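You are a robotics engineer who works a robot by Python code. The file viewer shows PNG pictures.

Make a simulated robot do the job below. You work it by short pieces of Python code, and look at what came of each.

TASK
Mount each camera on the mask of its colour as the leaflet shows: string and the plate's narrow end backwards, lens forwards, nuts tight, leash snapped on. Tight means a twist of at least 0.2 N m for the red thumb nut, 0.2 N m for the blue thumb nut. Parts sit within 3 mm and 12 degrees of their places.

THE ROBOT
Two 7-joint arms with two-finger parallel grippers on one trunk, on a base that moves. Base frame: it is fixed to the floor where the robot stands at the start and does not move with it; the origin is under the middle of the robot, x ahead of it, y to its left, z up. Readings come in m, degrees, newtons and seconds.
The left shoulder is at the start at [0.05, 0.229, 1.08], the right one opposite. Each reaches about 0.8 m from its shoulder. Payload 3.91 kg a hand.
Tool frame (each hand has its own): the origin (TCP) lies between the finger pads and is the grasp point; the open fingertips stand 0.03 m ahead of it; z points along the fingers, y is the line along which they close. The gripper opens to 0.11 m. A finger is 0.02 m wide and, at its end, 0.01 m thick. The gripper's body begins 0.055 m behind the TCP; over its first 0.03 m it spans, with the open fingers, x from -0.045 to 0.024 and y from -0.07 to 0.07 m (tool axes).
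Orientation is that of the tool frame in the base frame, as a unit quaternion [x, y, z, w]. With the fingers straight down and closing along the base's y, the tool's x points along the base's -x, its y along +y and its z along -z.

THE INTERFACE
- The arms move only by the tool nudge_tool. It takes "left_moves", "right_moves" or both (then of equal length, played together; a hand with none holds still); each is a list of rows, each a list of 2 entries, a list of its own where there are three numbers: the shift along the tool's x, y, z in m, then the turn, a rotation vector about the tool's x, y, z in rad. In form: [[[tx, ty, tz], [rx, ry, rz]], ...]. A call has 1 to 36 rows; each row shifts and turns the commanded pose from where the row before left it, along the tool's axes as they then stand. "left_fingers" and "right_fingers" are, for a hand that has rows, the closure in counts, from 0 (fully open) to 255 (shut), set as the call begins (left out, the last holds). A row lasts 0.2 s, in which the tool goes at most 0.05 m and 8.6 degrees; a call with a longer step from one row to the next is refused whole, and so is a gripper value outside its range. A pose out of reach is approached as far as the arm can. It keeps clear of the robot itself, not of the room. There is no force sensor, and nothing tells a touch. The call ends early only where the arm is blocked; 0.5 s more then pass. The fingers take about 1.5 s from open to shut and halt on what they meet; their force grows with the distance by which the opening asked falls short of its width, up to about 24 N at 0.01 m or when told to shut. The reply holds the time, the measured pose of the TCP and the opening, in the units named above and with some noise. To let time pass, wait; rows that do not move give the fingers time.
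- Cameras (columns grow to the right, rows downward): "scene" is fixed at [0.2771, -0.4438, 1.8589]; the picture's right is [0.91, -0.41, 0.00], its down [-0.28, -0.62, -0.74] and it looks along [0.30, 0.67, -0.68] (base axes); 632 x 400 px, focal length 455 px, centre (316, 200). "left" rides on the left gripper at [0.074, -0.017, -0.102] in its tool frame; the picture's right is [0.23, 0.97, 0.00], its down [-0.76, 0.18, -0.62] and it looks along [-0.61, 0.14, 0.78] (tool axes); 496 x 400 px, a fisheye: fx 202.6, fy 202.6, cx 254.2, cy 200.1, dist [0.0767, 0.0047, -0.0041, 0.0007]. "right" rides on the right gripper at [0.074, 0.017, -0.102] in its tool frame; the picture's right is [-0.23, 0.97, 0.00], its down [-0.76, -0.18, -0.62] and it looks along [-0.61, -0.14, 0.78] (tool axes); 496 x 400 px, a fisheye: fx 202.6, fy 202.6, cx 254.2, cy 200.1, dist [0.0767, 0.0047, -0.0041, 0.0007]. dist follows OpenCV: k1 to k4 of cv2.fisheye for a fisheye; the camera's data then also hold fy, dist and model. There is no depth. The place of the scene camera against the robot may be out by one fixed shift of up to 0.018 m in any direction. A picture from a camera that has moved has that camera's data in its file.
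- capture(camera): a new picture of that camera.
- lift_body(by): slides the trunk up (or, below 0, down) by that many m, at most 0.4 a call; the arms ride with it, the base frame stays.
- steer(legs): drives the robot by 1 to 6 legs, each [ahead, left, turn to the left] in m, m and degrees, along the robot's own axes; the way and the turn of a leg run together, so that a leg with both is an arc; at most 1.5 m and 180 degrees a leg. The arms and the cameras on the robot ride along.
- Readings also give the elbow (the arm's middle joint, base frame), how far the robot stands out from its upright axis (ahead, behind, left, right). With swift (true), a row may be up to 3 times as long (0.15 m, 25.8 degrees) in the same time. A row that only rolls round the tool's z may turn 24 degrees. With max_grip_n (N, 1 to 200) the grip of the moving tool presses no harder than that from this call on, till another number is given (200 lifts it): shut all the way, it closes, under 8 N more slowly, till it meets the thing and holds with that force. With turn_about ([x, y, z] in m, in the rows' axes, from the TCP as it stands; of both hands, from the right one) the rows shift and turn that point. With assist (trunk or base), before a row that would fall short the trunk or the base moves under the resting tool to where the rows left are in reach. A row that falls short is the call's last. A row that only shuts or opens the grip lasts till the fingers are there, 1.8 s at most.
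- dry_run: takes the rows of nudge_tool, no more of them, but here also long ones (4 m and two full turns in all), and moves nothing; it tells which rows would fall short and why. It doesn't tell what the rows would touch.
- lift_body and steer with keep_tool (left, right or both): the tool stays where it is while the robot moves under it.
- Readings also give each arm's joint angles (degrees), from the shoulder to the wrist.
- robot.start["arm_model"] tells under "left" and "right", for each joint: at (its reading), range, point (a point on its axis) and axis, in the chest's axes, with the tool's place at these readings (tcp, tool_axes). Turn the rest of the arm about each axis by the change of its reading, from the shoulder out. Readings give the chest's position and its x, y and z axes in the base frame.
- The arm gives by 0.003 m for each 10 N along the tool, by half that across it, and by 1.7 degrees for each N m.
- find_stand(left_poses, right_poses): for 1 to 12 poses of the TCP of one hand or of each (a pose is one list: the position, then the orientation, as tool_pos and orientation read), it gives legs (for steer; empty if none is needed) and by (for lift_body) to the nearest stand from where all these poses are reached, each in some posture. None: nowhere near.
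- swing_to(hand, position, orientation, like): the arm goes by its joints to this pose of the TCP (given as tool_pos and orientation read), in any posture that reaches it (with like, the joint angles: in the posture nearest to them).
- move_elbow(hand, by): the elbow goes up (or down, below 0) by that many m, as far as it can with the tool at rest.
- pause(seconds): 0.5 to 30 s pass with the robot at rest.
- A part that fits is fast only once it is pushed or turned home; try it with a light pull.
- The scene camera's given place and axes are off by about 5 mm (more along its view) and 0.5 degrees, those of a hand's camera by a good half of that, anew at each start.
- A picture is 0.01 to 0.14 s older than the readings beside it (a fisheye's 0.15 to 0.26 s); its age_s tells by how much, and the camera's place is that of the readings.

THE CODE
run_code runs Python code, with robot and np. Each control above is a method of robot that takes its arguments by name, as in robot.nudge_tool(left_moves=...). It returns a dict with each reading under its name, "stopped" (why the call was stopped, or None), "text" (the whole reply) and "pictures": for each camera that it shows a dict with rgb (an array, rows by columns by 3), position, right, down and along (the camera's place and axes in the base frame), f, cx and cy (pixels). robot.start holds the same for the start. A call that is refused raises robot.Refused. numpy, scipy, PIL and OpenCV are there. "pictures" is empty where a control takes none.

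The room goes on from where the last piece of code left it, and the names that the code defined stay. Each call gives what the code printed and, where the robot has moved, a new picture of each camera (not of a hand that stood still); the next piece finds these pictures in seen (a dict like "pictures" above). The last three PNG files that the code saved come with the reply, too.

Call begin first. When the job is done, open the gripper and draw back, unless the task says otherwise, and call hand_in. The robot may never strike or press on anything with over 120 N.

Request:
begin()

```text
The code runs in /workdir/runs/start0.
time: 0.0
left_tool_pos: [0.3643, 0.4457, 0.9678]
left_orientation: [0.001, 1.0, 0.001, -0.001]
left_width: 0.1098
left_joint angles: [33.4, 78.3, -11.4, 108.4, 87.4, -114.3, 22.4]
left_elbow: [0.1047, 0.5315, 1.0348]
right_tool_pos: [0.4116, 0.0768, 0.9975]
right_orientation: [-0.001, 1.0, -0.001, 0.0]
right_width: 0.1102
right_joint angles: [85.1, -3.7, -64.1, 82.8, 81.1, -115.2, 83.3]
right_elbow: [0.359, -0.1904, 1.0605]
trunk travel left (down, up): [-0.3, 0.203]
robot x, y, heading: [-0.0002, -0.0, 0.0]
stands out: [0.454, 0.295, 0.596, 0.295]
chest position: [0.0005, -0.0001, 1.0804]
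chest axes: [[1.0, 0.0, 0.0], [0.0, 1.0, 0.0], [0.0, 0.0, 1.0]]
at 0 s; pictures: scene, right, left
```

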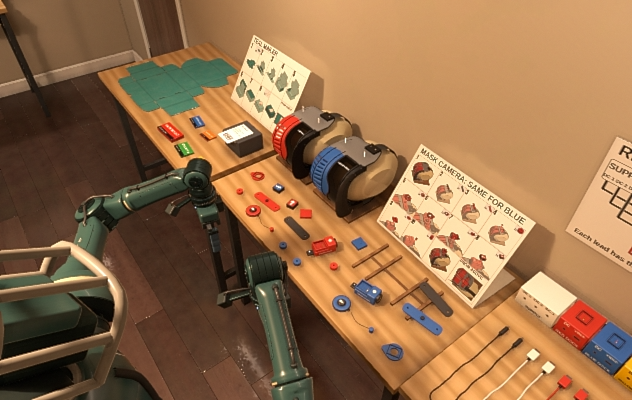

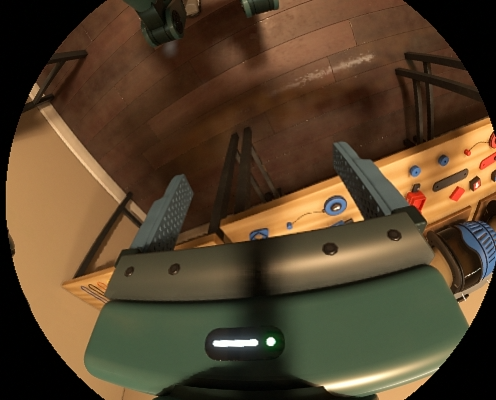

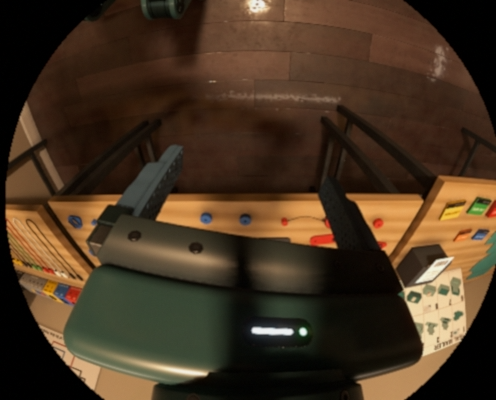

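```python
import json, os
from PIL import Image
import cv2
print(robot.start.keys())
for k,v in robot.start.items():
    if k not in ('pictures','text'): print(k, v)
for c,p in robot.start['pictures'].items():
    print(c,{k:v for k,v in p.items() if k!='rgb'})
im=Image.fromarray(robot.start['pictures']['scene']['rgb'])
im.crop((370,130,550,320)).resize((1080,1140),Image.LANCZOS).save('a.png')
im.crop((210,90,470,380)).resize((1040,1160),Image.LANCZOS).save('b.png')
print(os.getcwd(), os.listdir('.'))
```

```text
dict_keys(['stopped', 'text', 'time', 'left_tool_pos', 'left_orientation', 'left_width', 'left_joint angles', 'left_elbow', 'right_tool_pos', 'right_orientation', 'right_width', 'right_joint angles', 'right_elbow', 'trunk travel left (down, up)', 'robot x, y, heading', 'stands out', 'chest position', 'chest axes', 'pictures', 'arm_model'])
stopped None
time 0.0
left_tool_pos [0.3643, 0.4457, 0.9678]
left_orientation [0.001, 1.0, 0.001, -0.001]
left_width 0.1098
left_joint angles [33.4, 78.3, -11.4, 108.4, 87.4, -114.3, 22.4]
left_elbow [0.1047, 0.5315, 1.0348]
right_tool_pos [0.4116, 0.0768, 0.9975]
right_orientation [-0.001, 1.0, -0.001, 0.0]
right_width 0.1102
right_joint angles [85.1, -3.7, -64.1, 82.8, 81.1, -115.2, 83.3]
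right_elbow [0.359, -0.1904, 1.0605]
trunk travel left (down, up) [-0.3, 0.203]
robot x, y, heading [-0.0002, -0.0, 0.0]
stands out [0.454, 0.295, 0.596, 0.295]
chest position [0.0005, -0.0001, 1.0804]
chest axes [[1.0, 0.0, 0.0], [0.0, 1.0, 0.0], [0.0, 0.0, 1.0]]
arm_model {'left': {'at': [33.36, 78.3, -11.44, 108.43, 87.39, -114.26, 22.43], 'range': [[-66.0, 170.0], [-23.0, 147.0], [-147.0, 147.0], [2.0, 144.0], [-164.0, 164.0], [-115.0, 115.0], [-172.0, 172.0]], 'point': [[0.05, 0.1646, 0.0], [0.05, 0.229, 0.0], [0.0604, 0.3201, -0.0158], [0.1031, 0.5318, -0.045], [0.192, 0.5167, -0.0064], [0.3639, 0.4458, 0.0775], [0.3639, 0.4458, 0.0225]], 'axis': [[0.0, -1.0, 0.0], [0.8353, 0.0, 0.5499], [-0.1115, -0.9792, 0.1694], [0.362, -0.1988, -0.9107], [-0.8428, 0.3477, -0.4109], [-0.3814, -0.9244, 0.0001], [0.0, 0.0001, 1.0]], 'slides': [False, False, False, False, False, False, False], 'tcp': [0.3639, 0.4457, -0.1125], 'tool_axes': [[-1.0, -0.0001, 0.0], [-0.0001, 1.0, -0.0001], [0.0, -0.0001, -1.0]]}, 'right': {'at': [85.06, -3.67, -64.12, 82.82, 81.06, -115.17, 83.35], 'range': [[-66.0, 170.0], [-23.0, 147.0], [-147.0, 147.0], [2.0, 144.0], [-164.0, 164.0], [-115.0, 115.0], [-172.0, 172.0]], 'point': [[0.05, -0.1646, 0.0], [0.05, -0.229, 0.0], [0.1425, -0.223, -0.008], [0.3578, -0.1912, -0.0178], [0.3876, -0.1059, 0.0202], [0.409, 0.0775, 0.1071], [0.409, 0.0775, 0.0521]], 'axis': [[0.0, -1.0, 0.0], [-0.0861, 0.0, -0.9963], [0.9942, 0.064, -0.0859], [0.1053, -0.4356, 0.894], [0.1047, 0.8988, 0.4256], [0.9933, -0.1158, 0.0003], [0.0004, 0.0004, -1.0]], 'slides': [False, False, False, False, False, False, False], 'tcp': [0.4091, 0.0775, -0.0829], 'tool_axes': [[-1.0, 0.0, -0.0004], [0.0, 1.0, 0.0004], [0.0004, 0.0004, -1.0]]}}
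scene {'position': array([ 0.2771, -0.4438,  1.8589]), 'right': array([ 0.9131, -0.4077,  0.    ]), 'down': array([-0.2754, -0.617 , -0.7372]), 'along': array([ 0.3005,  0.6731, -0.6757]), 'f': 454.7, 'cx': 316.0, 'cy': 200.0, 'age_s': 0.122}
right {'position': array([0.3349, 0.0957, 1.0995]), 'right': array([2.262e-01, 9.740e-01, 7.000e-04]), 'down': array([ 0.7621, -0.1774,  0.6227]), 'along': array([ 0.6067, -0.1404, -0.7824]), 'f': 202.6, 'cx': 254.2, 'cy': 200.1, 'fy': 202.6, 'dist': array([ 0.0767,  0.0047, -0.0041,  0.0007]), 'model': 'fisheye', 'age_s': 0.207}
left {'position': array([0.2877, 0.4269, 1.0684]), 'right': array([-0.2282,  0.9736,  0.0011]), 'down': array([0.7617, 0.1779, 0.6231]), 'along': array([ 0.6064,  0.143 , -0.7822]), 'f': 202.6, 'cx': 254.2, 'cy': 200.1, 'fy': 202.6, 'dist': array([ 0.0767,  0.0047, -0.0041,  0.0007]), 'model': 'fisheye', 'age_s': 0.217}
/workdir/runs/start0 ['now.json', '.link', '.new', 'a.png', '.mark', '.shown', 'printed.txt', 'pics', 'b.png']
at 0 s; pictures: a.png, b.png
```

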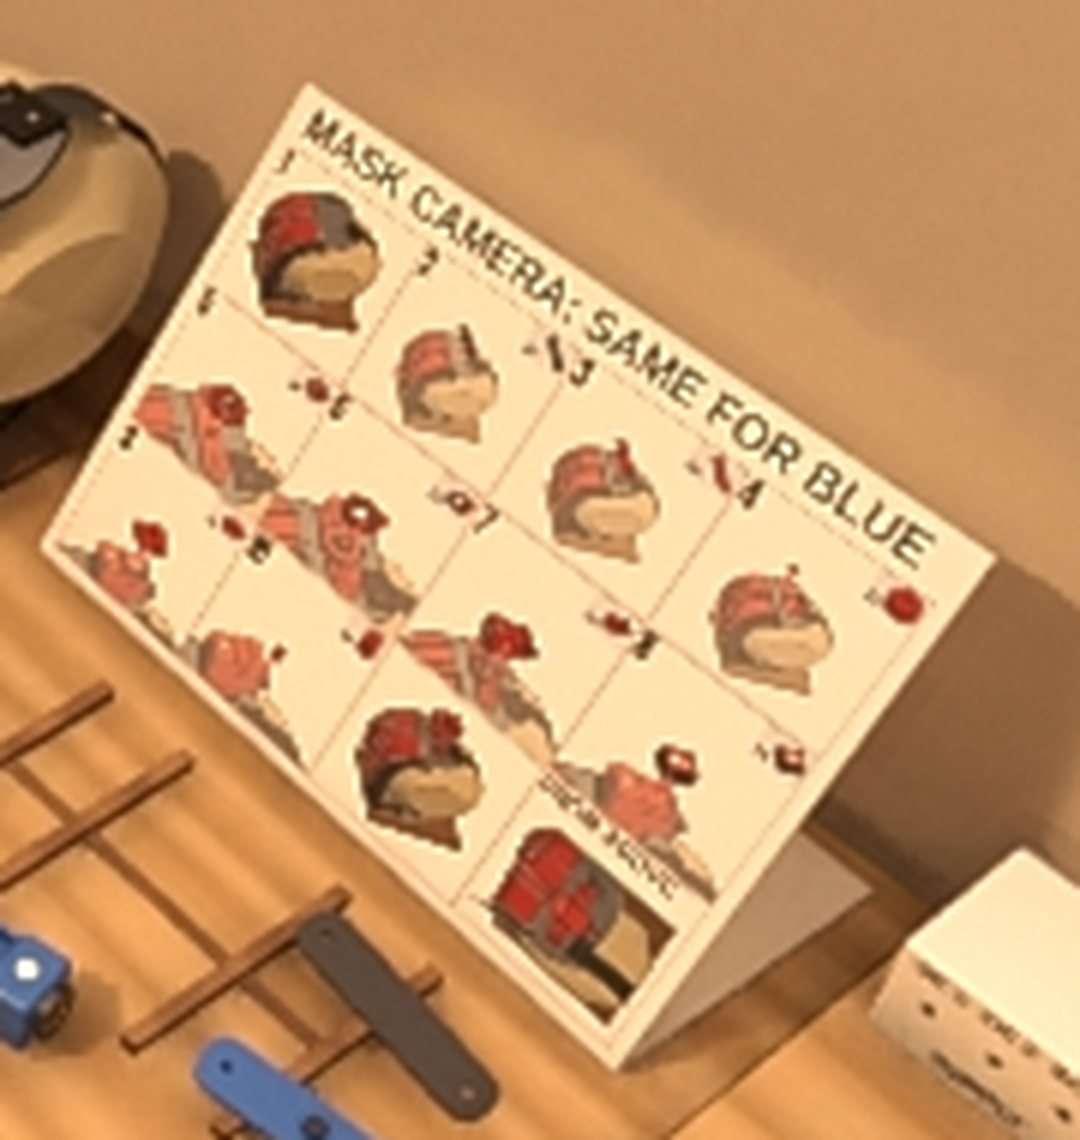

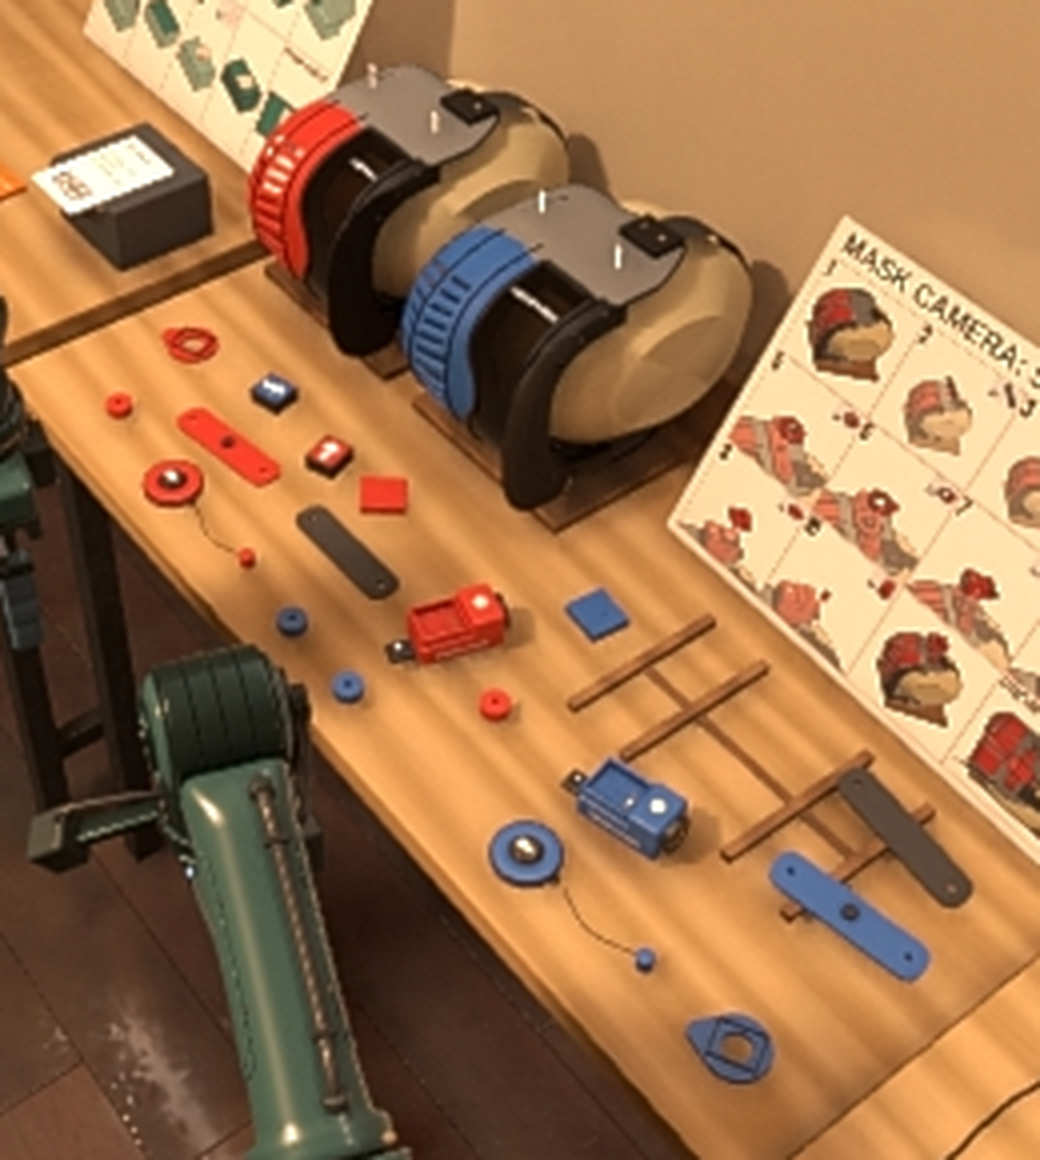

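```python
lib = r'''
import numpy as np, cv2, time, pickle
from PIL import Image, ImageDraw
from scipy.spatial.transform import Rotation as Rot
np.set_printoptions(precision=4, suppress=True, linewidth=160)
def unit(v):
    v=np.asarray(v,float); return v/np.linalg.norm(v,axis=-1,keepdims=True)
def camR(p):
    M=np.stack([p['right'],p['down'],p['along']],1)
    U,s,Vt=np.linalg.svd(M); return U@Vt
def rayc(p,uv):
    uv=np.asarray(uv,float)
    x=(uv[...,0]-p['cx'])/p['f']; y=(uv[...,1]-p['cy'])/p.get('fy',p['f'])
    if p.get('model')=='fisheye':
        k=p['dist']; td=np.hypot(x,y); t=td.copy()
        for _ in range(12):
            t2=t*t
            f=t*(1+k[0]*t2+k[1]*t2**2+k[2]*t2**3+k[3]*t2**4)-td
            df=1+3*k[0]*t2+5*k[1]*t2**2+7*k[2]*t2**3+9*k[3]*t2**4
            t=t-f/df
        s=np.sin(t)/np.maximum(td,1e-9)
        return np.stack([x*s,y*s,np.cos(t)],-1)
    return unit(np.stack([x,y,np.ones_like(x)],-1))
def ray(p,uv): return rayc(p,uv)@camR(p).T
def projc(p,X):
    if p.get('model')=='fisheye':
        r=np.hypot(X[...,0],X[...,1]); t=np.arctan2(r,X[...,2]); k=p['dist']; t2=t*t
        td=t*(1+k[0]*t2+k[1]*t2**2+k[2]*t2**3+k[3]*t2**4); s=td/np.maximum(r,1e-12)
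        return np.stack([p['cx']+p['f']*X[...,0]*s,p['cy']+p['fy']*X[...,1]*s],-1)
    return np.stack([p['cx']+p['f']*X[...,0]/X[...,2],p['cy']+p['f']*X[...,1]/X[...,2]],-1)
def proj(p,P): return projc(p,(np.asarray(P,float)-p['position'])@camR(p))
def onz(p,uv,z):
    d=ray(p,uv); t=(z-p['position'][2])/d[...,2]; return p['position']+d*np.asarray(t)[...,None]
def tri(obs):
    A=np.zeros((3,3)); b=np.zeros(3)
    for p,uv in obs:
        d=ray(p,uv); M=np.eye(3)-np.outer(d,d); A+=M; b+=M@p['position']
    X=np.linalg.solve(A,b)
    return X,[np.round(proj(p,X)-uv,1) for p,uv in obs]
def remap(p,uv,img=None):
    return cv2.remap(p['rgb'] if img is None else img,uv[...,0].astype('f4'),uv[...,1].astype('f4'),cv2.INTER_CUBIC)
def plane_view(p,O,ex,ey,w,h,res):
    # O centre; ex right, ey down
    nx,ny=int(round(w/res)),int(round(h/res))
    a=(np.arange(nx)-nx/2)*res; b=(np.arange(ny)-ny/2)*res
    P=np.asarray(O)+a[None,:,None]*np.asarray(ex)+b[:,None,None]*np.asarray(ey)
    return remap(p,proj(p,P))
def crop(p,u0,v0,u1,v1,s=4,name=None,grid=20,gain=1.0):
    im=p['rgb'] if isinstance(p,dict) else p
    a=np.ascontiguousarray(im[v0:v1,u0:u1])
    if gain!=1: a=(255*(a/255.)**(1/gain)).astype('u1')
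    a=cv2.resize(a,None,fx=s,fy=s,interpolation=cv2.INTER_CUBIC)
    I=Image.fromarray(a); d=ImageDraw.Draw(I)
    if grid:
        for u in range(-(-u0//grid)*grid,u1,grid):
            x=(u-u0+.5)*s; d.line([x,0,x,7],fill=(0,255,255)); d.text((x+2,6),str(u),fill=(0,255,255))
        for v in range(-(-v0//grid)*grid,v1,grid):
            y=(v-v0+.5)*s; d.line([0,y,7,y],fill=(0,255,255)); d.text((8,y-5),str(v),fill=(0,255,255))
    if name: I.save(name)
    return I
'''
open('lib.py','w').write(lib); exec(lib)
S0=robot.start['pictures']
crop(S0['left'],40,170,440,270,3,'a.png')
crop(S0['right'],240,110,496,260,4,'b.png')
crop(S0['scene'],230,160,450,370,5,'c.png')
```

```text
at 0 s; pictures: a.png, b.png, c.png
```

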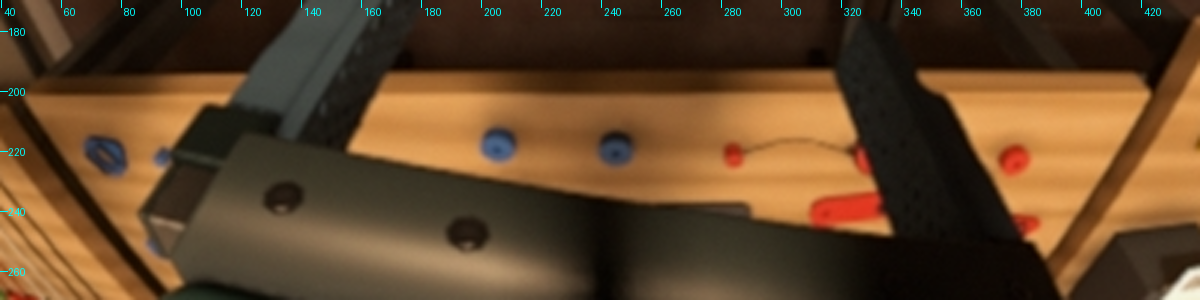

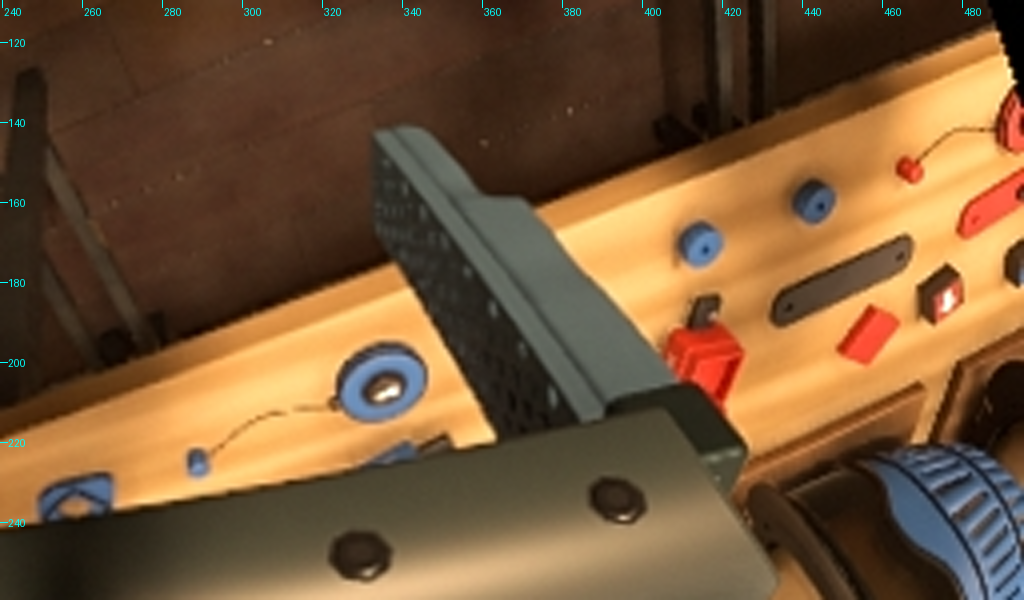

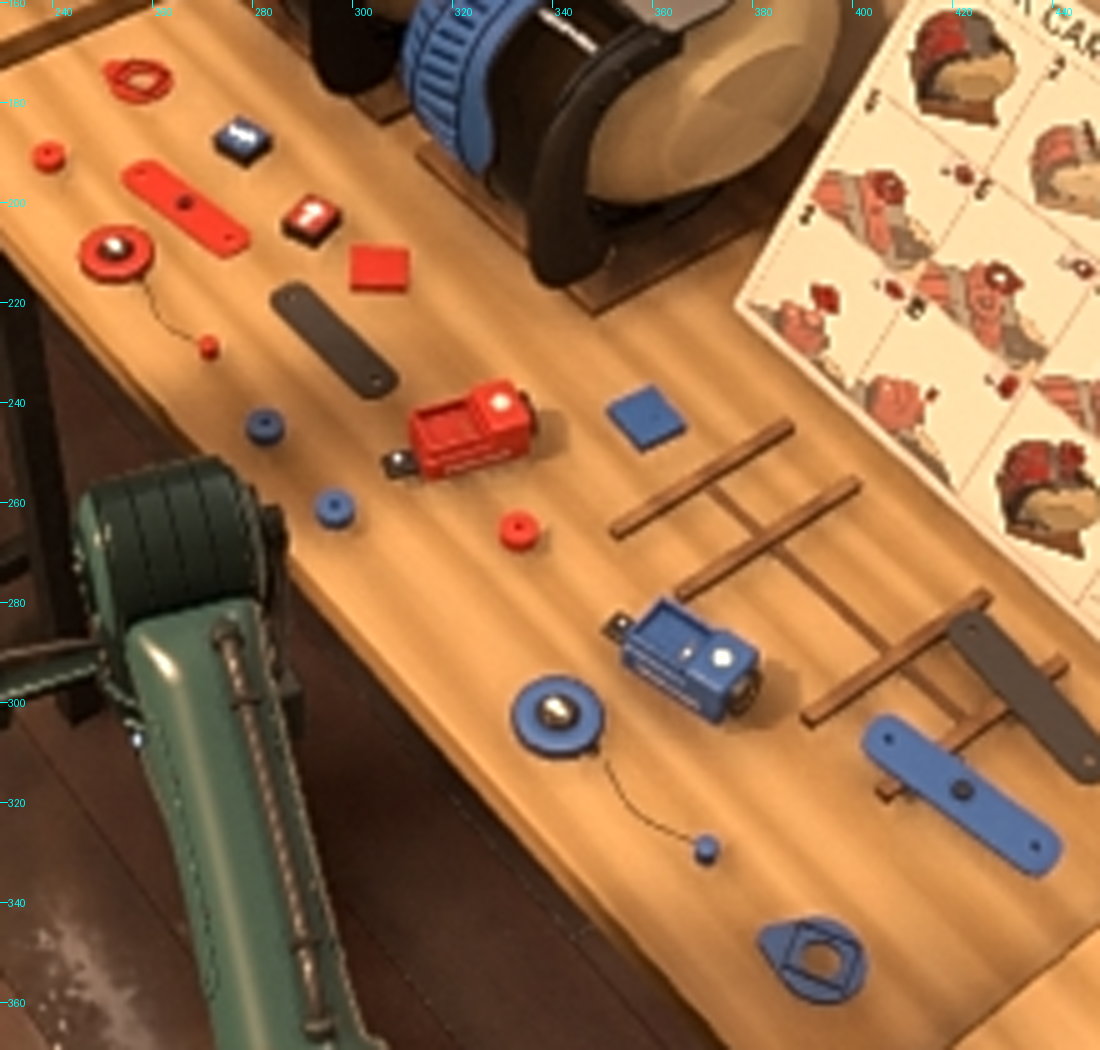

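```python
sc,L,R=S0['scene'],S0['left'],S0['right']
print(tri([(sc,(296.5,261)),(L,(205.5,217.5)),(R,(414,170))]))
print(tri([(sc,(282.5,244.3)),(L,(244.5,218.5)),(R,(442.5,159.3))]))
print(tri([(sc,(271.3,228.7)),(L,(283.7,221)),(R,(466.3,151.5))]))
print(tri([(sc,(370.6,329.3)),(R,(288.6,224.7))]))
```

```text
(array([0.5866, 0.3973, 0.7748]), [array([-0.2,  2.7]), array([1. , 1.9]), array([1.7, 0.7])])
(array([0.5714, 0.4769, 0.7749]), [array([-0.2,  3. ]), array([1.6, 2.4]), array([1.6, 0.8])])
(array([0.5637, 0.5596, 0.7708]), [array([-0.1,  2.9]), array([2. , 2.3]), array([1.1, 0.9])])
(array([0.6802, 0.1013, 0.7745]), [array([-0.3,  1.8]), array([1.6, 1.2])])
at 0 s; pictures: none, as the robot has not moved
```

```python
def top(p,cx,cy,z,w,h,res,name=None,step=0.05,gain=1.0):
    # picture: up = +x, right = -y
    a=plane_view(p,[cx,cy,z],[0,-1,0],[-1,0,0],w,h,res)
    if gain!=1: a=(255*(a/255.)**(1/gain)).astype('u1')
    I=Image.fromarray(a); d=ImageDraw.Draw(I); ny,nx=a.shape[:2]
    for y in np.arange(np.ceil((cy-w/2)/step),(cy+w/2)/step)*step:
        u=nx/2+(cy-y)/res; d.line([u,0,u,8],fill=(0,255,255)); d.text((u+2,8),'%.3f'%y,fill=(0,255,255))
        for x in np.arange(np.ceil((cx-h/2)/step),(cx+h/2)/step)*step:
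            v=ny/2+(cx-x)/res; d.point([(u,v),(u+1,v),(u-1,v),(u,v+1),(u,v-1)],fill=(0,255,255))
    for x in np.arange(np.ceil((cx-h/2)/step),(cx+h/2)/step)*step:
        v=ny/2+(cx-x)/res; d.line([0,v,8,v],fill=(0,255,255)); d.text((9,v-5),'%.3f'%x,fill=(0,255,255))
    if name: I.save(name)
    return I
top(sc,0.8,0.45,0.765,1.2,0.75,0.001,'a.png')
for uv in [(378,221),(474,307),(421,144),(535,223),(515,278)]:
    print(uv,onz(sc,uv,0.76))
```

```text
(378, 221) [0.9155 0.4682 0.76  ]
(474, 307) [0.9928 0.0561 0.76  ]
(421, 144) [1.3016 0.7868 0.76  ]
(535, 223) [1.3967 0.243  0.76  ]
(515, 278) [1.1716 0.0889 0.76  ]
at 0 s; pictures: a.png
```

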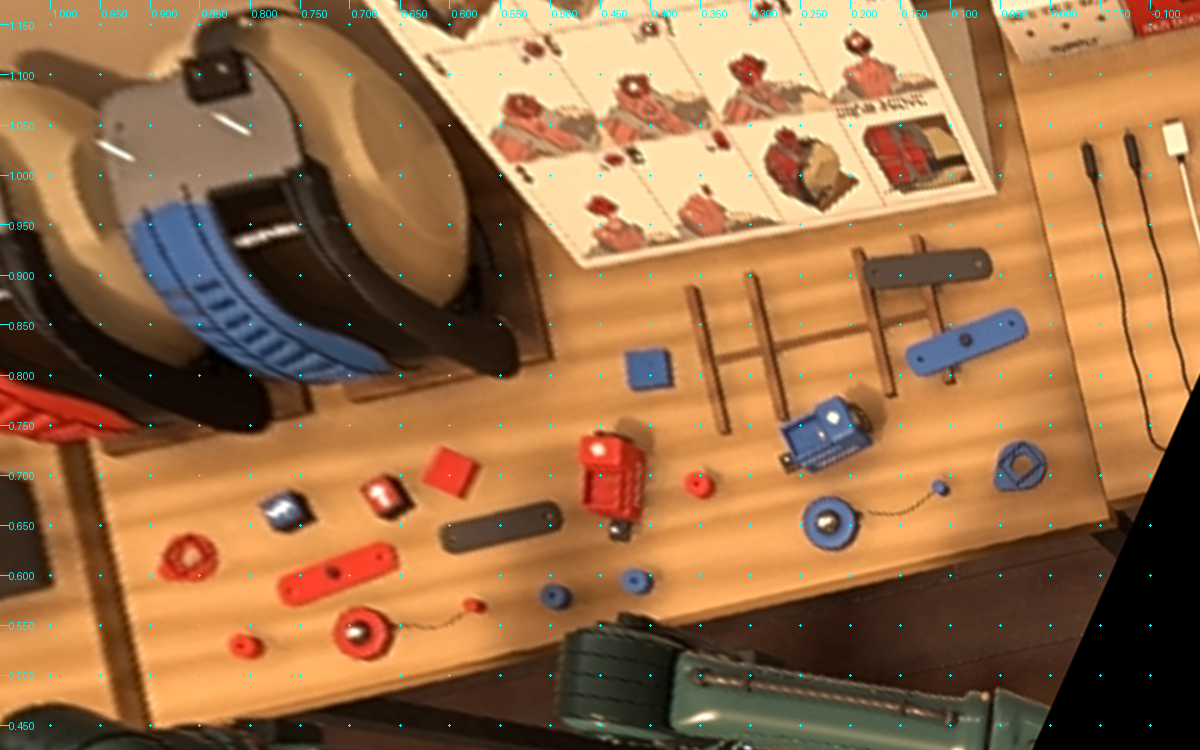

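```python
r=robot.lift_body(by=0.12); print(r['text'])
r=robot.steer(legs=[[0,0,12.3],[0.22,0.293,0]]); print(r['text'])
for i in range(4):
    r=robot.capture(camera='right'); print(r.keys() if i==0 else '', r.get('right_tool_pos'), r.get('right_orientation'), r['pictures']['right']['position'])
print(r['text'])
```

```text
time: 2.0
left_tool_pos: [0.3638, 0.4469, 1.0869]
left_orientation: [0.001, 1.0, 0.001, -0.001]
left_width: 0.1098
left_joint angles: [32.4, 78.1, -10.6, 108.5, 87.1, -114.2, 22.4]
left_elbow: [0.1051, 0.5337, 1.1555]
right_tool_pos: [0.4098, 0.0773, 1.1163]
right_orientation: [-0.001, 1.0, -0.001, 0.0]
right_width: 0.1102
right_joint angles: [84.8, -3.6, -64.1, 82.9, 80.8, -115.2, 83.3]
right_elbow: [0.358, -0.1895, 1.1793]
trunk travel left (down, up): [-0.42, 0.083]
robot x, y, heading: [-0.0002, -0.0, 0.0]
stands out: [0.455, 0.295, 0.596, 0.295]
chest position: [-0.0004, -0.0006, 1.201]
chest axes: [[1.0, 0.0, -0.0002], [0.0, 1.0, -0.0001], [0.0002, 0.0001, 1.0]]
time: 6.0
left_tool_pos: [0.4066, 0.848, 1.0867]
left_orientation: [-0.11, 0.994, 0.0, 0.001]
left_width: 0.1098
left_joint angles: [32.5, 78.1, -10.6, 108.5, 87.2, -114.3, 22.4]
left_elbow: [0.1338, 0.8722, 1.1554]
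right_tool_pos: [0.5329, 0.4977, 1.1171]
right_orientation: [-0.109, 0.994, 0.0, 0.0]
right_width: 0.1102
right_joint angles: [84.9, -3.7, -64.1, 82.9, 80.9, -115.2, 83.3]
right_elbow: [0.5427, 0.2245, 1.1808]
trunk travel left (down, up): [-0.421, 0.082]
robot x, y, heading: [0.1482, 0.3342, 12.3]
stands out: [0.454, 0.295, 0.596, 0.295]
chest position: [0.1496, 0.3322, 1.2009]
chest axes: [[0.9758, 0.2189, 0.0002], [-0.2189, 0.9758, 0.0002], [-0.0002, -0.0003, 1.0]]
dict_keys(['stopped', 'text', 'taken', 'pictures']) None None [0.4575 0.4975 1.2203]
 None None [0.4575 0.4975 1.2203]
 None None [0.4575 0.4975 1.2203]
 None None [0.4575 0.4975 1.2203]
taken
at 6 s; pictures: scene, right, left
```

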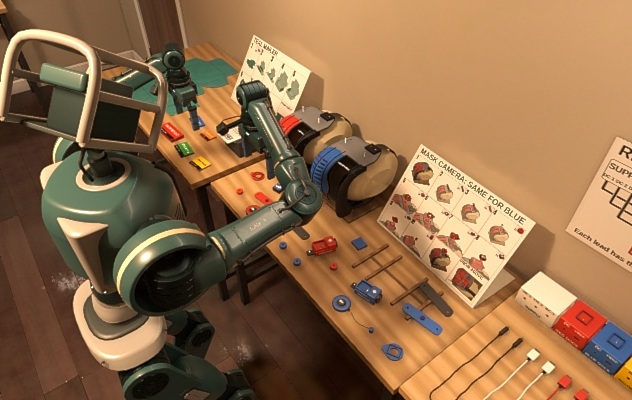

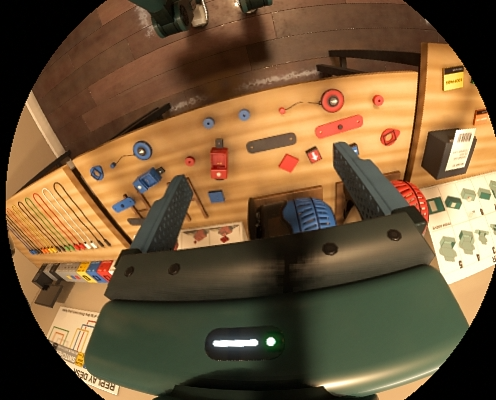

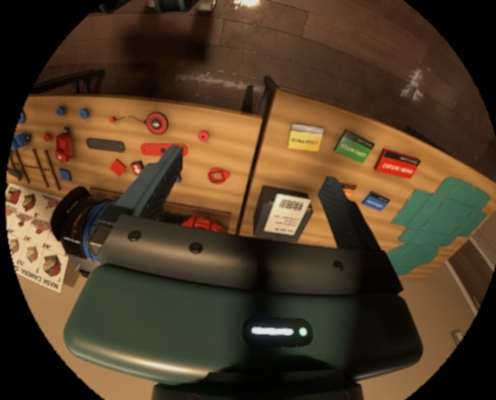

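```python
lib2=r'''
TH=np.radians(12.3); RT=Rot.from_euler('z',TH).as_matrix()   # table frame -> base frame
def toT(v): return np.asarray(v,float)@RT
def toB(v): return RT@np.asarray(v,float)
def picT(p):
    q=dict(p)
    for k in ('position','right','down','along'): q[k]=toT(p[k])
    return q
def pose(h,r=None):
    r=r or ST
    return toT(r[h+'_tool_pos']), RT.T@Rot.from_quat(r[h+'_orientation']).as_matrix()
def Rx(a): return Rot.from_euler('x',a,degrees=True).as_matrix()
def Ry(a): return Rot.from_euler('y',a,degrees=True).as_matrix()
def Rz(a): return Rot.from_euler('z',a,degrees=True).as_matrix()
DOWN=np.diag([-1.,1.,-1.])
def ori(yaw=0,pitch=0,roll=0):
    # pitch>0: fingers lean forward (away from the robot); roll>0: fingers lean to the left
    return Rz(yaw)@Ry(-pitch)@Rx(roll)@DOWN
def ypr(R):
    a=Rot.from_matrix(R@DOWN.T).as_euler('ZYX',degrees=True); return np.array([a[0],-a[1],a[2]])
def upd(r):
    global ST
    if 'left_tool_pos' in r: ST=r
    if r.get('stopped'): print('STOPPED:',r['stopped'])
    return r
def show(h=None):
    for k in ([h] if h else ['left','right']):
        p,R=pose(k); print(k,'p',p,'ypr',np.round(ypr(R),1),'w',ST[k+'_width'],'q',ST[k+'_joint angles'],'elb',np.round(toT(ST[k+'_elbow']),3))
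    if not h: print('base',np.round(toT(list(ST['robot x, y, heading'][:2])+[0]),4),ST['robot x, y, heading'][2],'chest',toT(ST['chest position']),'t',ST['time'])
def rows_to(p0,R0,p1,R1,step=0.03,astep=7.5,n=None):
    rv=Rot.from_matrix(R0.T@R1).as_rotvec(); ang=np.degrees(np.linalg.norm(rv))
    n=n or max(1,int(np.ceil(np.linalg.norm(p1-p0)/step-1e-9)),int(np.ceil(ang/astep-1e-9)))
    rows=[]; R=R0; dR=Rot.from_rotvec(rv/n).as_matrix()
    for i in range(n):
        rows.append([(R.T@(p1-p0)/n).tolist(),(rv/n).tolist()]); R=R@dR
    return rows
def send(h,rows,fingers=None,**kw):
    for i in range(0,len(rows),36):
        a={h+'_moves':rows[i:i+36]}
        if fingers is not None: a[h+'_fingers']=int(fingers)
        r=upd(robot.nudge_tool(**a,**kw))
        if r.get('stopped'): break
    return r
Z6=[[0,0,0],[0,0,0]]
'''
open('lib2.py','w').write(lib2); exec(lib2)
upd(robot.pause(seconds=0.5)); show()
for i in range(4):
    r=send('right',[Z6]); show('right')
print(r['text'], r['pictures'].keys())
for i in range(3):
    send('right',[[[0,-0.02,0],[0,0,0]]]); show('right')
    send('right',[[[0,0.02,0],[0,0,0]]]); show('right')
```

```text
left p [0.5782 0.7423 1.0865] ypr [ 0.3  0.1 -0. ] w 0.1098 q [32.5, 78.1, -10.6, 108.5, 87.2, -114.3, 22.4] elb [0.317 0.824 1.155]
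right p [0.627  0.373  1.1169] ypr [ 0.2 -0.   0. ] w 0.1102 q [84.9, -3.7, -64.1, 82.9, 80.9, -115.2, 83.3] elb [0.578 0.104 1.181]
base [0.2161 0.2951 0.    ] 12.3 chest [0.2173 0.293  1.2009] t 6.5
right p [0.6271 0.3731 1.1169] ypr [ 0.2 -0.   0. ] w 0.1102 q [84.9, -3.7, -64.1, 82.9, 80.9, -115.2, 83.3] elb [0.578 0.104 1.181]
right p [0.6271 0.3731 1.1169] ypr [ 0.2 -0.   0. ] w 0.1102 q [84.9, -3.7, -64.1, 82.9, 80.9, -115.2, 83.3] elb [0.578 0.104 1.181]
right p [0.627  0.373  1.1169] ypr [ 0.2 -0.   0. ] w 0.1102 q [84.9, -3.7, -64.1, 82.9, 80.9, -115.2, 83.3] elb [0.578 0.104 1.181]
right p [0.6271 0.3731 1.1169] ypr [ 0.2 -0.   0. ] w 0.1102 q [84.9, -3.7, -64.1, 82.9, 80.9, -115.2, 83.3] elb [0.578 0.104 1.181]
time: 7.7
left_tool_pos: [0.4069, 0.8485, 1.0866]
left_orientation: [-0.11, 0.994, 0.0, 0.001]
left_width: 0.1098
left_joint angles: [32.5, 78.1, -10.6, 108.5, 87.2, -114.3, 22.4]
left_elbow: [0.1338, 0.8722, 1.1554]
right_tool_pos: [0.5332, 0.4981, 1.1169]
right_orientation: [-0.109, 0.994, 0.0, 0.0]
right_width: 0.1102
right_joint angles: [84.9, -3.7, -64.1, 82.9, 80.9, -115.2, 83.3]
right_elbow: [0.5427, 0.2245, 1.1808]
right joints allow a turn about the tool's z of: [80.0, -250.0]
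trunk travel left (down, up): [-0.421, 0.082]
robot x, y, heading: [0.1483, 0.3345, 12.3]
stands out: [0.454, 0.295, 0.596, 0.295]
chest position: [0.1499, 0.3327, 1.2009]
chest axes: [[0.9757, 0.2189, 0.0], [-0.2189, 0.9757, 0.0], [0.0, 0.0, 1.0]] dict_keys([])
right p [0.6273 0.3528 1.1169] ypr [0.3 0.1 0.1] w 0.1102 q [86.3, 0.8, -66.1, 86.8, 84.5, -113.5, 84.0] elb [0.579 0.077 1.187]
right p [0.6258 0.3737 1.1164] ypr [ 0.2 -0.  -0.1] w 0.1102 q [89.4, -1.8, -69.6, 82.8, 86.7, -110.3, 83.9] elb [0.578 0.096 1.202]
right p [0.6258 0.3542 1.1174] ypr [0.2 0.1 0.1] w 0.1102 q [91.6, 2.6, -72.1, 86.6, 90.5, -107.9, 84.3] elb [0.58  0.07  1.214]
right p [0.6252 0.3745 1.1152] ypr [ 0.2 -0.  -0.1] w 0.1102 q [95.0, -0.3, -76.0, 82.7, 93.3, -104.5, 84.0] elb [0.578 0.09  1.231]
right p [0.6264 0.3522 1.1162] ypr [ 0.2 -0.   0. ] w 0.1102 q [96.1, 4.3, -78.4, 87.0, 95.5, -102.2, 83.9] elb [0.577 0.064 1.243]
right p [0.627  0.3731 1.1156] ypr [ 0.2 -0.  -0.1] w 0.1102 q [96.4, 0.5, -78.6, 83.0, 95.1, -102.1, 83.7] elb [0.581 0.083 1.239]
at 12 s; pictures: scene
```

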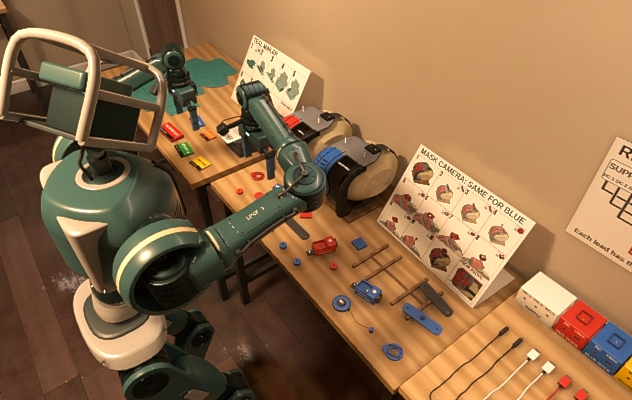

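```python
from scipy.optimize import least_squares
sc=picT(S0['scene'])
A=onz(sc,(377,220.5),0.762);B=onz(sc,(473,307.5),0.762); print(A,B)
ex=unit(B-A); n=np.cross([0,0,1],ex)
def f(x):
    up=x[0]*n+x[1]*np.array([0,0,1.]); return np.r_[proj(sc,A+up)-(421,143.5),proj(sc,B+up)-(535.5,222.5)]
s=least_squares(f,[0.1,0.25]); print(s.x,s.fun,n)
up=s.x[0]*n+s.x[1]*np.array([0,0,1.]); LA,LB,Lup=A,B,up
print(np.degrees(np.arctan2(s.x[1],s.x[0])))
# studs of the masks
pr=picT(seen['right']) if 'right' in seen else None
print(seen.keys())
top(sc,0.9,0.3,0.765,1.1,0.65,0.001,'a.png')
```

```text
[0.9916 0.2649 0.762 ] [ 0.9768 -0.1567  0.762 ]
[0.1495 0.2582] [-0.1241  0.2321  0.0887 -0.2036] [ 0.9994 -0.0351  0.    ]
59.938258041886066
dict_keys(['scene', 'right', 'left'])
at 12 s; pictures: a.png
```

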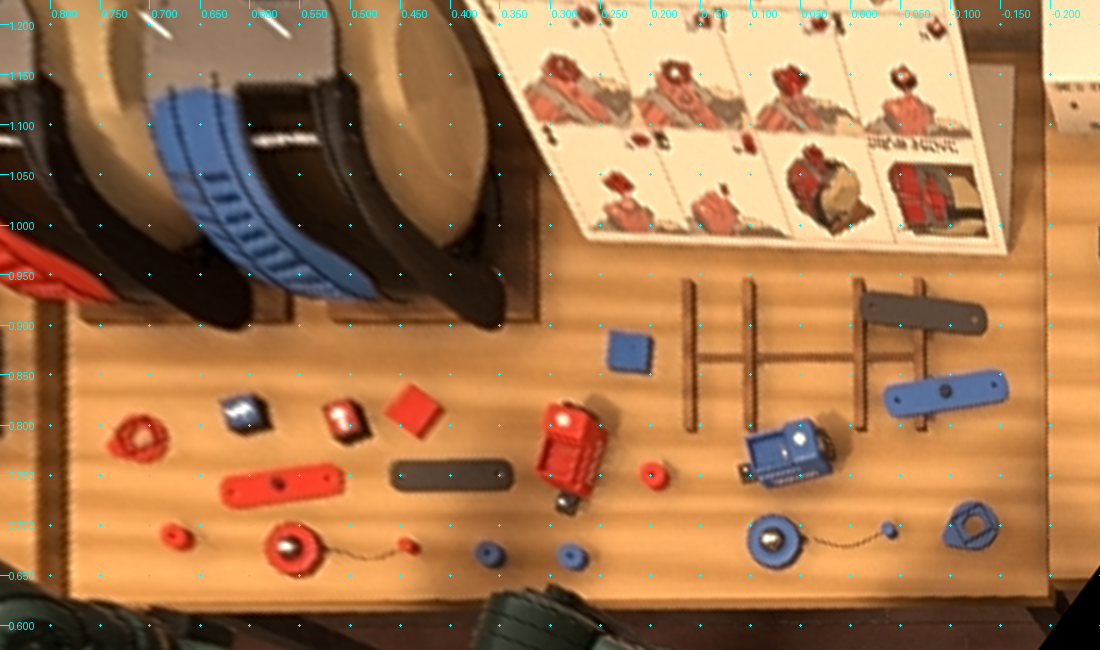

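```python
lib3=r'''
CMD={}
def sync(h): CMD[h]=pose(h)
def goto(h,p=None,R=None,fingers=None,step=0.03,astep=7.5,n=None,quiet=False,hold=0,**kw):
    p0,R0=CMD[h]
    p=p0 if p is None else np.asarray(p,float); R=R0 if R is None else R
    rows=rows_to(p0,R0,p,R,step,astep,n)+[Z6]*hold
    r=send(h,rows,fingers,**kw)
    if r.get('stopped'):
        sync(h)
    else: CMD[h]=(p,R)
    pm,Rm=pose(h)
    e=(pm-p)*1000; ea=np.degrees(Rot.from_matrix(Rm@R.T).as_rotvec())
    if not quiet: print(h,'at',pm,'ypr',np.round(ypr(Rm),1),'err mm',np.round(e,1),'deg',np.round(ea,1),'w',ST[h+'_width'])
    return r
def dry(h,p,R):
    p0,R0=CMD[h]; rows=rows_to(p0,R0,np.asarray(p,float),R,0.04,8)
    print(robot.dry_run(**{h+'_moves':rows[:36]})['text'])
PICS={}
def cap(h,name=None,n=1):
    ps=[robot.capture(camera=h)['pictures'][h] for _ in range(n)]
    p=picT(ps[-1])
    if n>1: p['rgb']=np.round(np.mean([q['rgb'].astype(float) for q in ps],0)).astype('u1')
    p['cam']=h
    if h!='scene': p['tool']=pose(h); p['w']=ST[h+'_width']; p['q']=ST[h+'_joint angles']
    if name: PICS[name]=p
    return p
CAMP={'left':np.array([0.074,-0.017,-0.102]),'right':np.array([0.074,0.017,-0.102])}
'''
open('lib3.py','w').write(lib3); exec(lib3)
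upd(robot.steer(legs=[[0.09,0,0]])); show(); sync('left'); sync('right')
dry('right',[0.88,0.05,1.0],ori(0,36))
```

```text
left p [0.6677 0.7423 1.0869] ypr [ 0.3  0.1 -0. ] w 0.1098 q [31.4, 77.7, -9.6, 108.6, 86.7, -114.4, 22.3] elb [0.407 0.827 1.155]
right p [0.7158 0.3738 1.1157] ypr [ 0.3 -0.   0. ] w 0.1102 q [96.3, 0.5, -78.6, 83.2, 95.1, -102.0, 83.9] elb [0.665 0.086 1.242]
base [0.3085 0.2948 0.    ] 12.6 chest [0.3073 0.2946 1.2025] t 13.1
every row is in reach
at 13 s; pictures: scene, right, left
```

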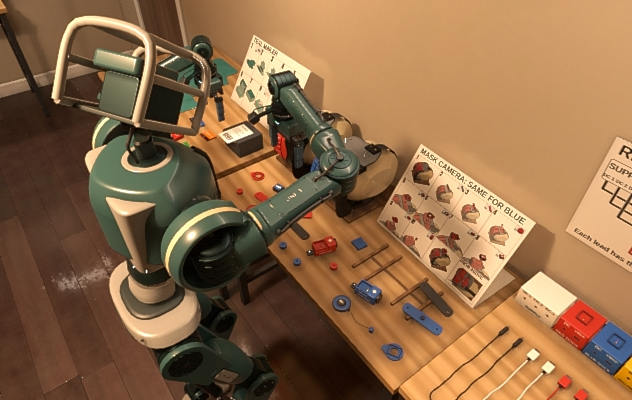

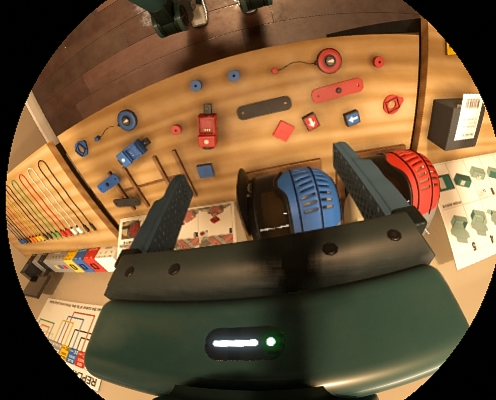

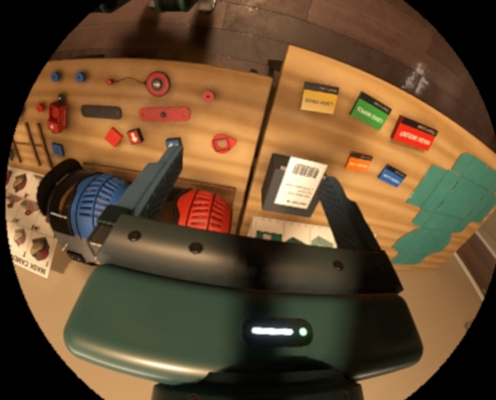

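```python
goto('right',[0.80,0.08,1.08],ori(0,20))
goto('right',[0.94,0.05,0.97],ori(0,36)); show('right')
p=cap('right','leaf0',3)
Lu=unit(Lup); Lx=unit(LB-LA); Ln=np.cross(Lx,Lu); print(Ln)
C=(LA+LB)/2+Lup/2
Image.fromarray(plane_view(p,C,Lx,-Lu,0.46,0.34,0.0004)).save('a.png')
```

```text
right at [0.7976 0.0785 1.0816] ypr [ 0.1 20.2  0. ] err mm [-2.4 -1.5  1.6] deg [ 0.  -0.2  0.1] w 0.1102
right at [0.9394 0.0499 0.9702] ypr [ 0.2 36.1 -0.2] err mm [-0.6 -0.1  0.2] deg [-0.2 -0.1  0.1] w 0.1102
right p [0.9394 0.0499 0.9702] ypr [ 0.2 36.1 -0.2] w 0.1102 q [78.2, 43.7, -86.5, 85.0, 54.7, -59.1, 50.4] elb [ 0.595 -0.135  1.156]
[-0.865   0.0304  0.5009]
at 18 s; pictures: scene, right, a.png
```

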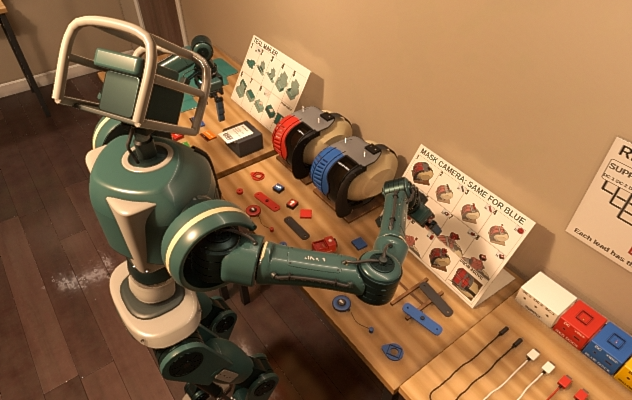

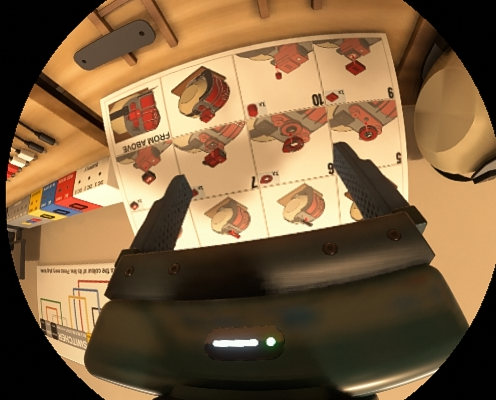

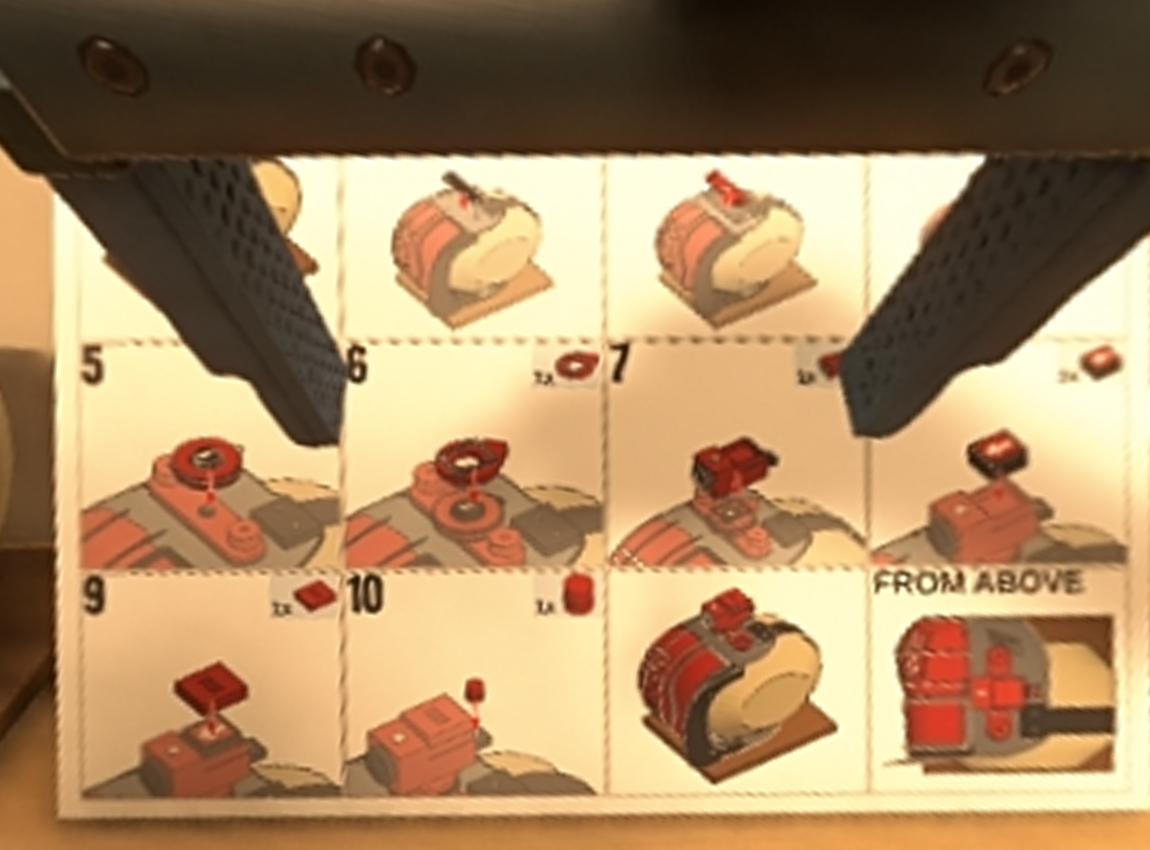

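```python
def leafview(a,b,d=0.195,pitch=36,name=None,k=4):
    P=C+a*Lx+b*Lu; R=ori(0,pitch)
    goto('right',P+d*Ln-R@CAMP['right'],R,hold=1)
    p=cap('right',name,k)
    return plane_view(p,P,Lx,-Lu,0.115,0.10,0.0002)
ims=[leafview(a,-0.013,name='l2_%d'%i) for i,a in enumerate([-0.146,-0.04,0.065,0.17])]
Image.fromarray(np.vstack([np.hstack(ims[:2]),np.hstack(ims[2:])])).save('a.png')
```

```text
right at [1.0098 0.1877 0.9399] ypr [ 0.1 36.1 -0.3] err mm [1.1 1.2 1.4] deg [-0.2 -0.1 -0.1] w 0.1102
right at [1.0055 0.0813 0.9386] ypr [ 0.2 36.1 -0.2] err mm [0.5 0.7 0.1] deg [-0.2 -0.1  0.1] w 0.1102
right at [ 1.0025 -0.0248  0.9373] ypr [ 0.2 36.1 -0.2] err mm [ 1.2 -0.5 -1.2] deg [-0.2 -0.1  0.1] w 0.1102
right at [ 0.9987 -0.1285  0.9392] ypr [ 0.1 36.1 -0.3] err mm [1.2 0.8 0.7] deg [-0.2 -0.1 -0.1] w 0.1102
at 23 s; pictures: scene, right, a.png
```

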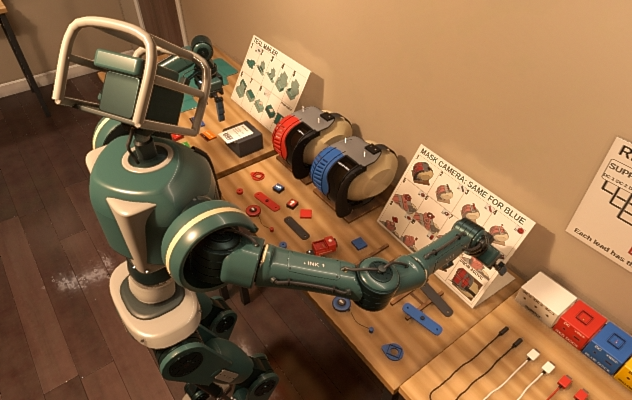

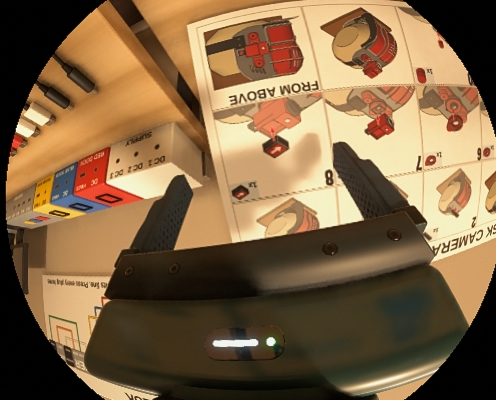

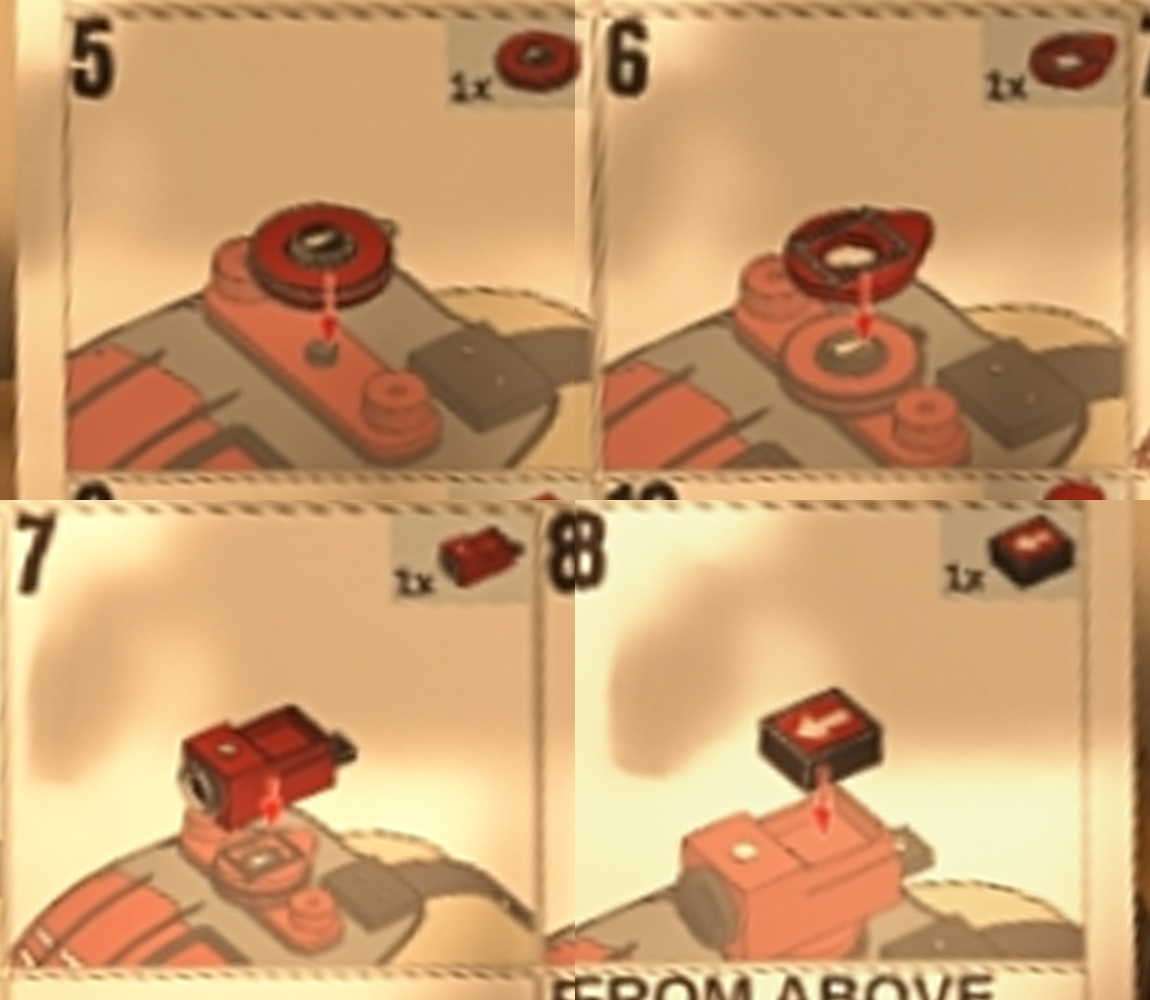

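```python
ims=[leafview(a,-0.103,name='l3_%d'%i) for i,a in enumerate([0.17,0.065,-0.04,-0.146])][::-1]
Image.fromarray(np.vstack([np.hstack(ims[:2]),np.hstack(ims[2:])])).save('a.png')
P=C-0.146*Lx+0.078*Lu; R_=ori(0,45); dry('right',P+0.2*Ln-R_@CAMP['right'],R_)
```

```text
right at [ 0.9525 -0.1261  0.8617] ypr [ 0.2 36.2 -0.2] err mm [-0.   1.6  1.1] deg [-0.2 -0.2  0.1] w 0.1102
right at [ 0.9565 -0.021   0.8598] ypr [ 0.2 36.1 -0.2] err mm [ 0.3  1.7 -0.8] deg [-0.2 -0.1  0.1] w 0.1102
right at [0.959  0.0829 0.8611] ypr [ 0.2 36.1 -0.2] err mm [-0.9  0.7  0.5] deg [-0.2 -0.1  0.1] w 0.1102
right at [0.9638 0.1875 0.8605] ypr [ 0.2 36.1 -0.2] err mm [ 0.1 -0.6 -0.1] deg [-0.2 -0.1  0.1] w 0.1102
every row is in reach
at 28 s; pictures: scene, right, a.png
```

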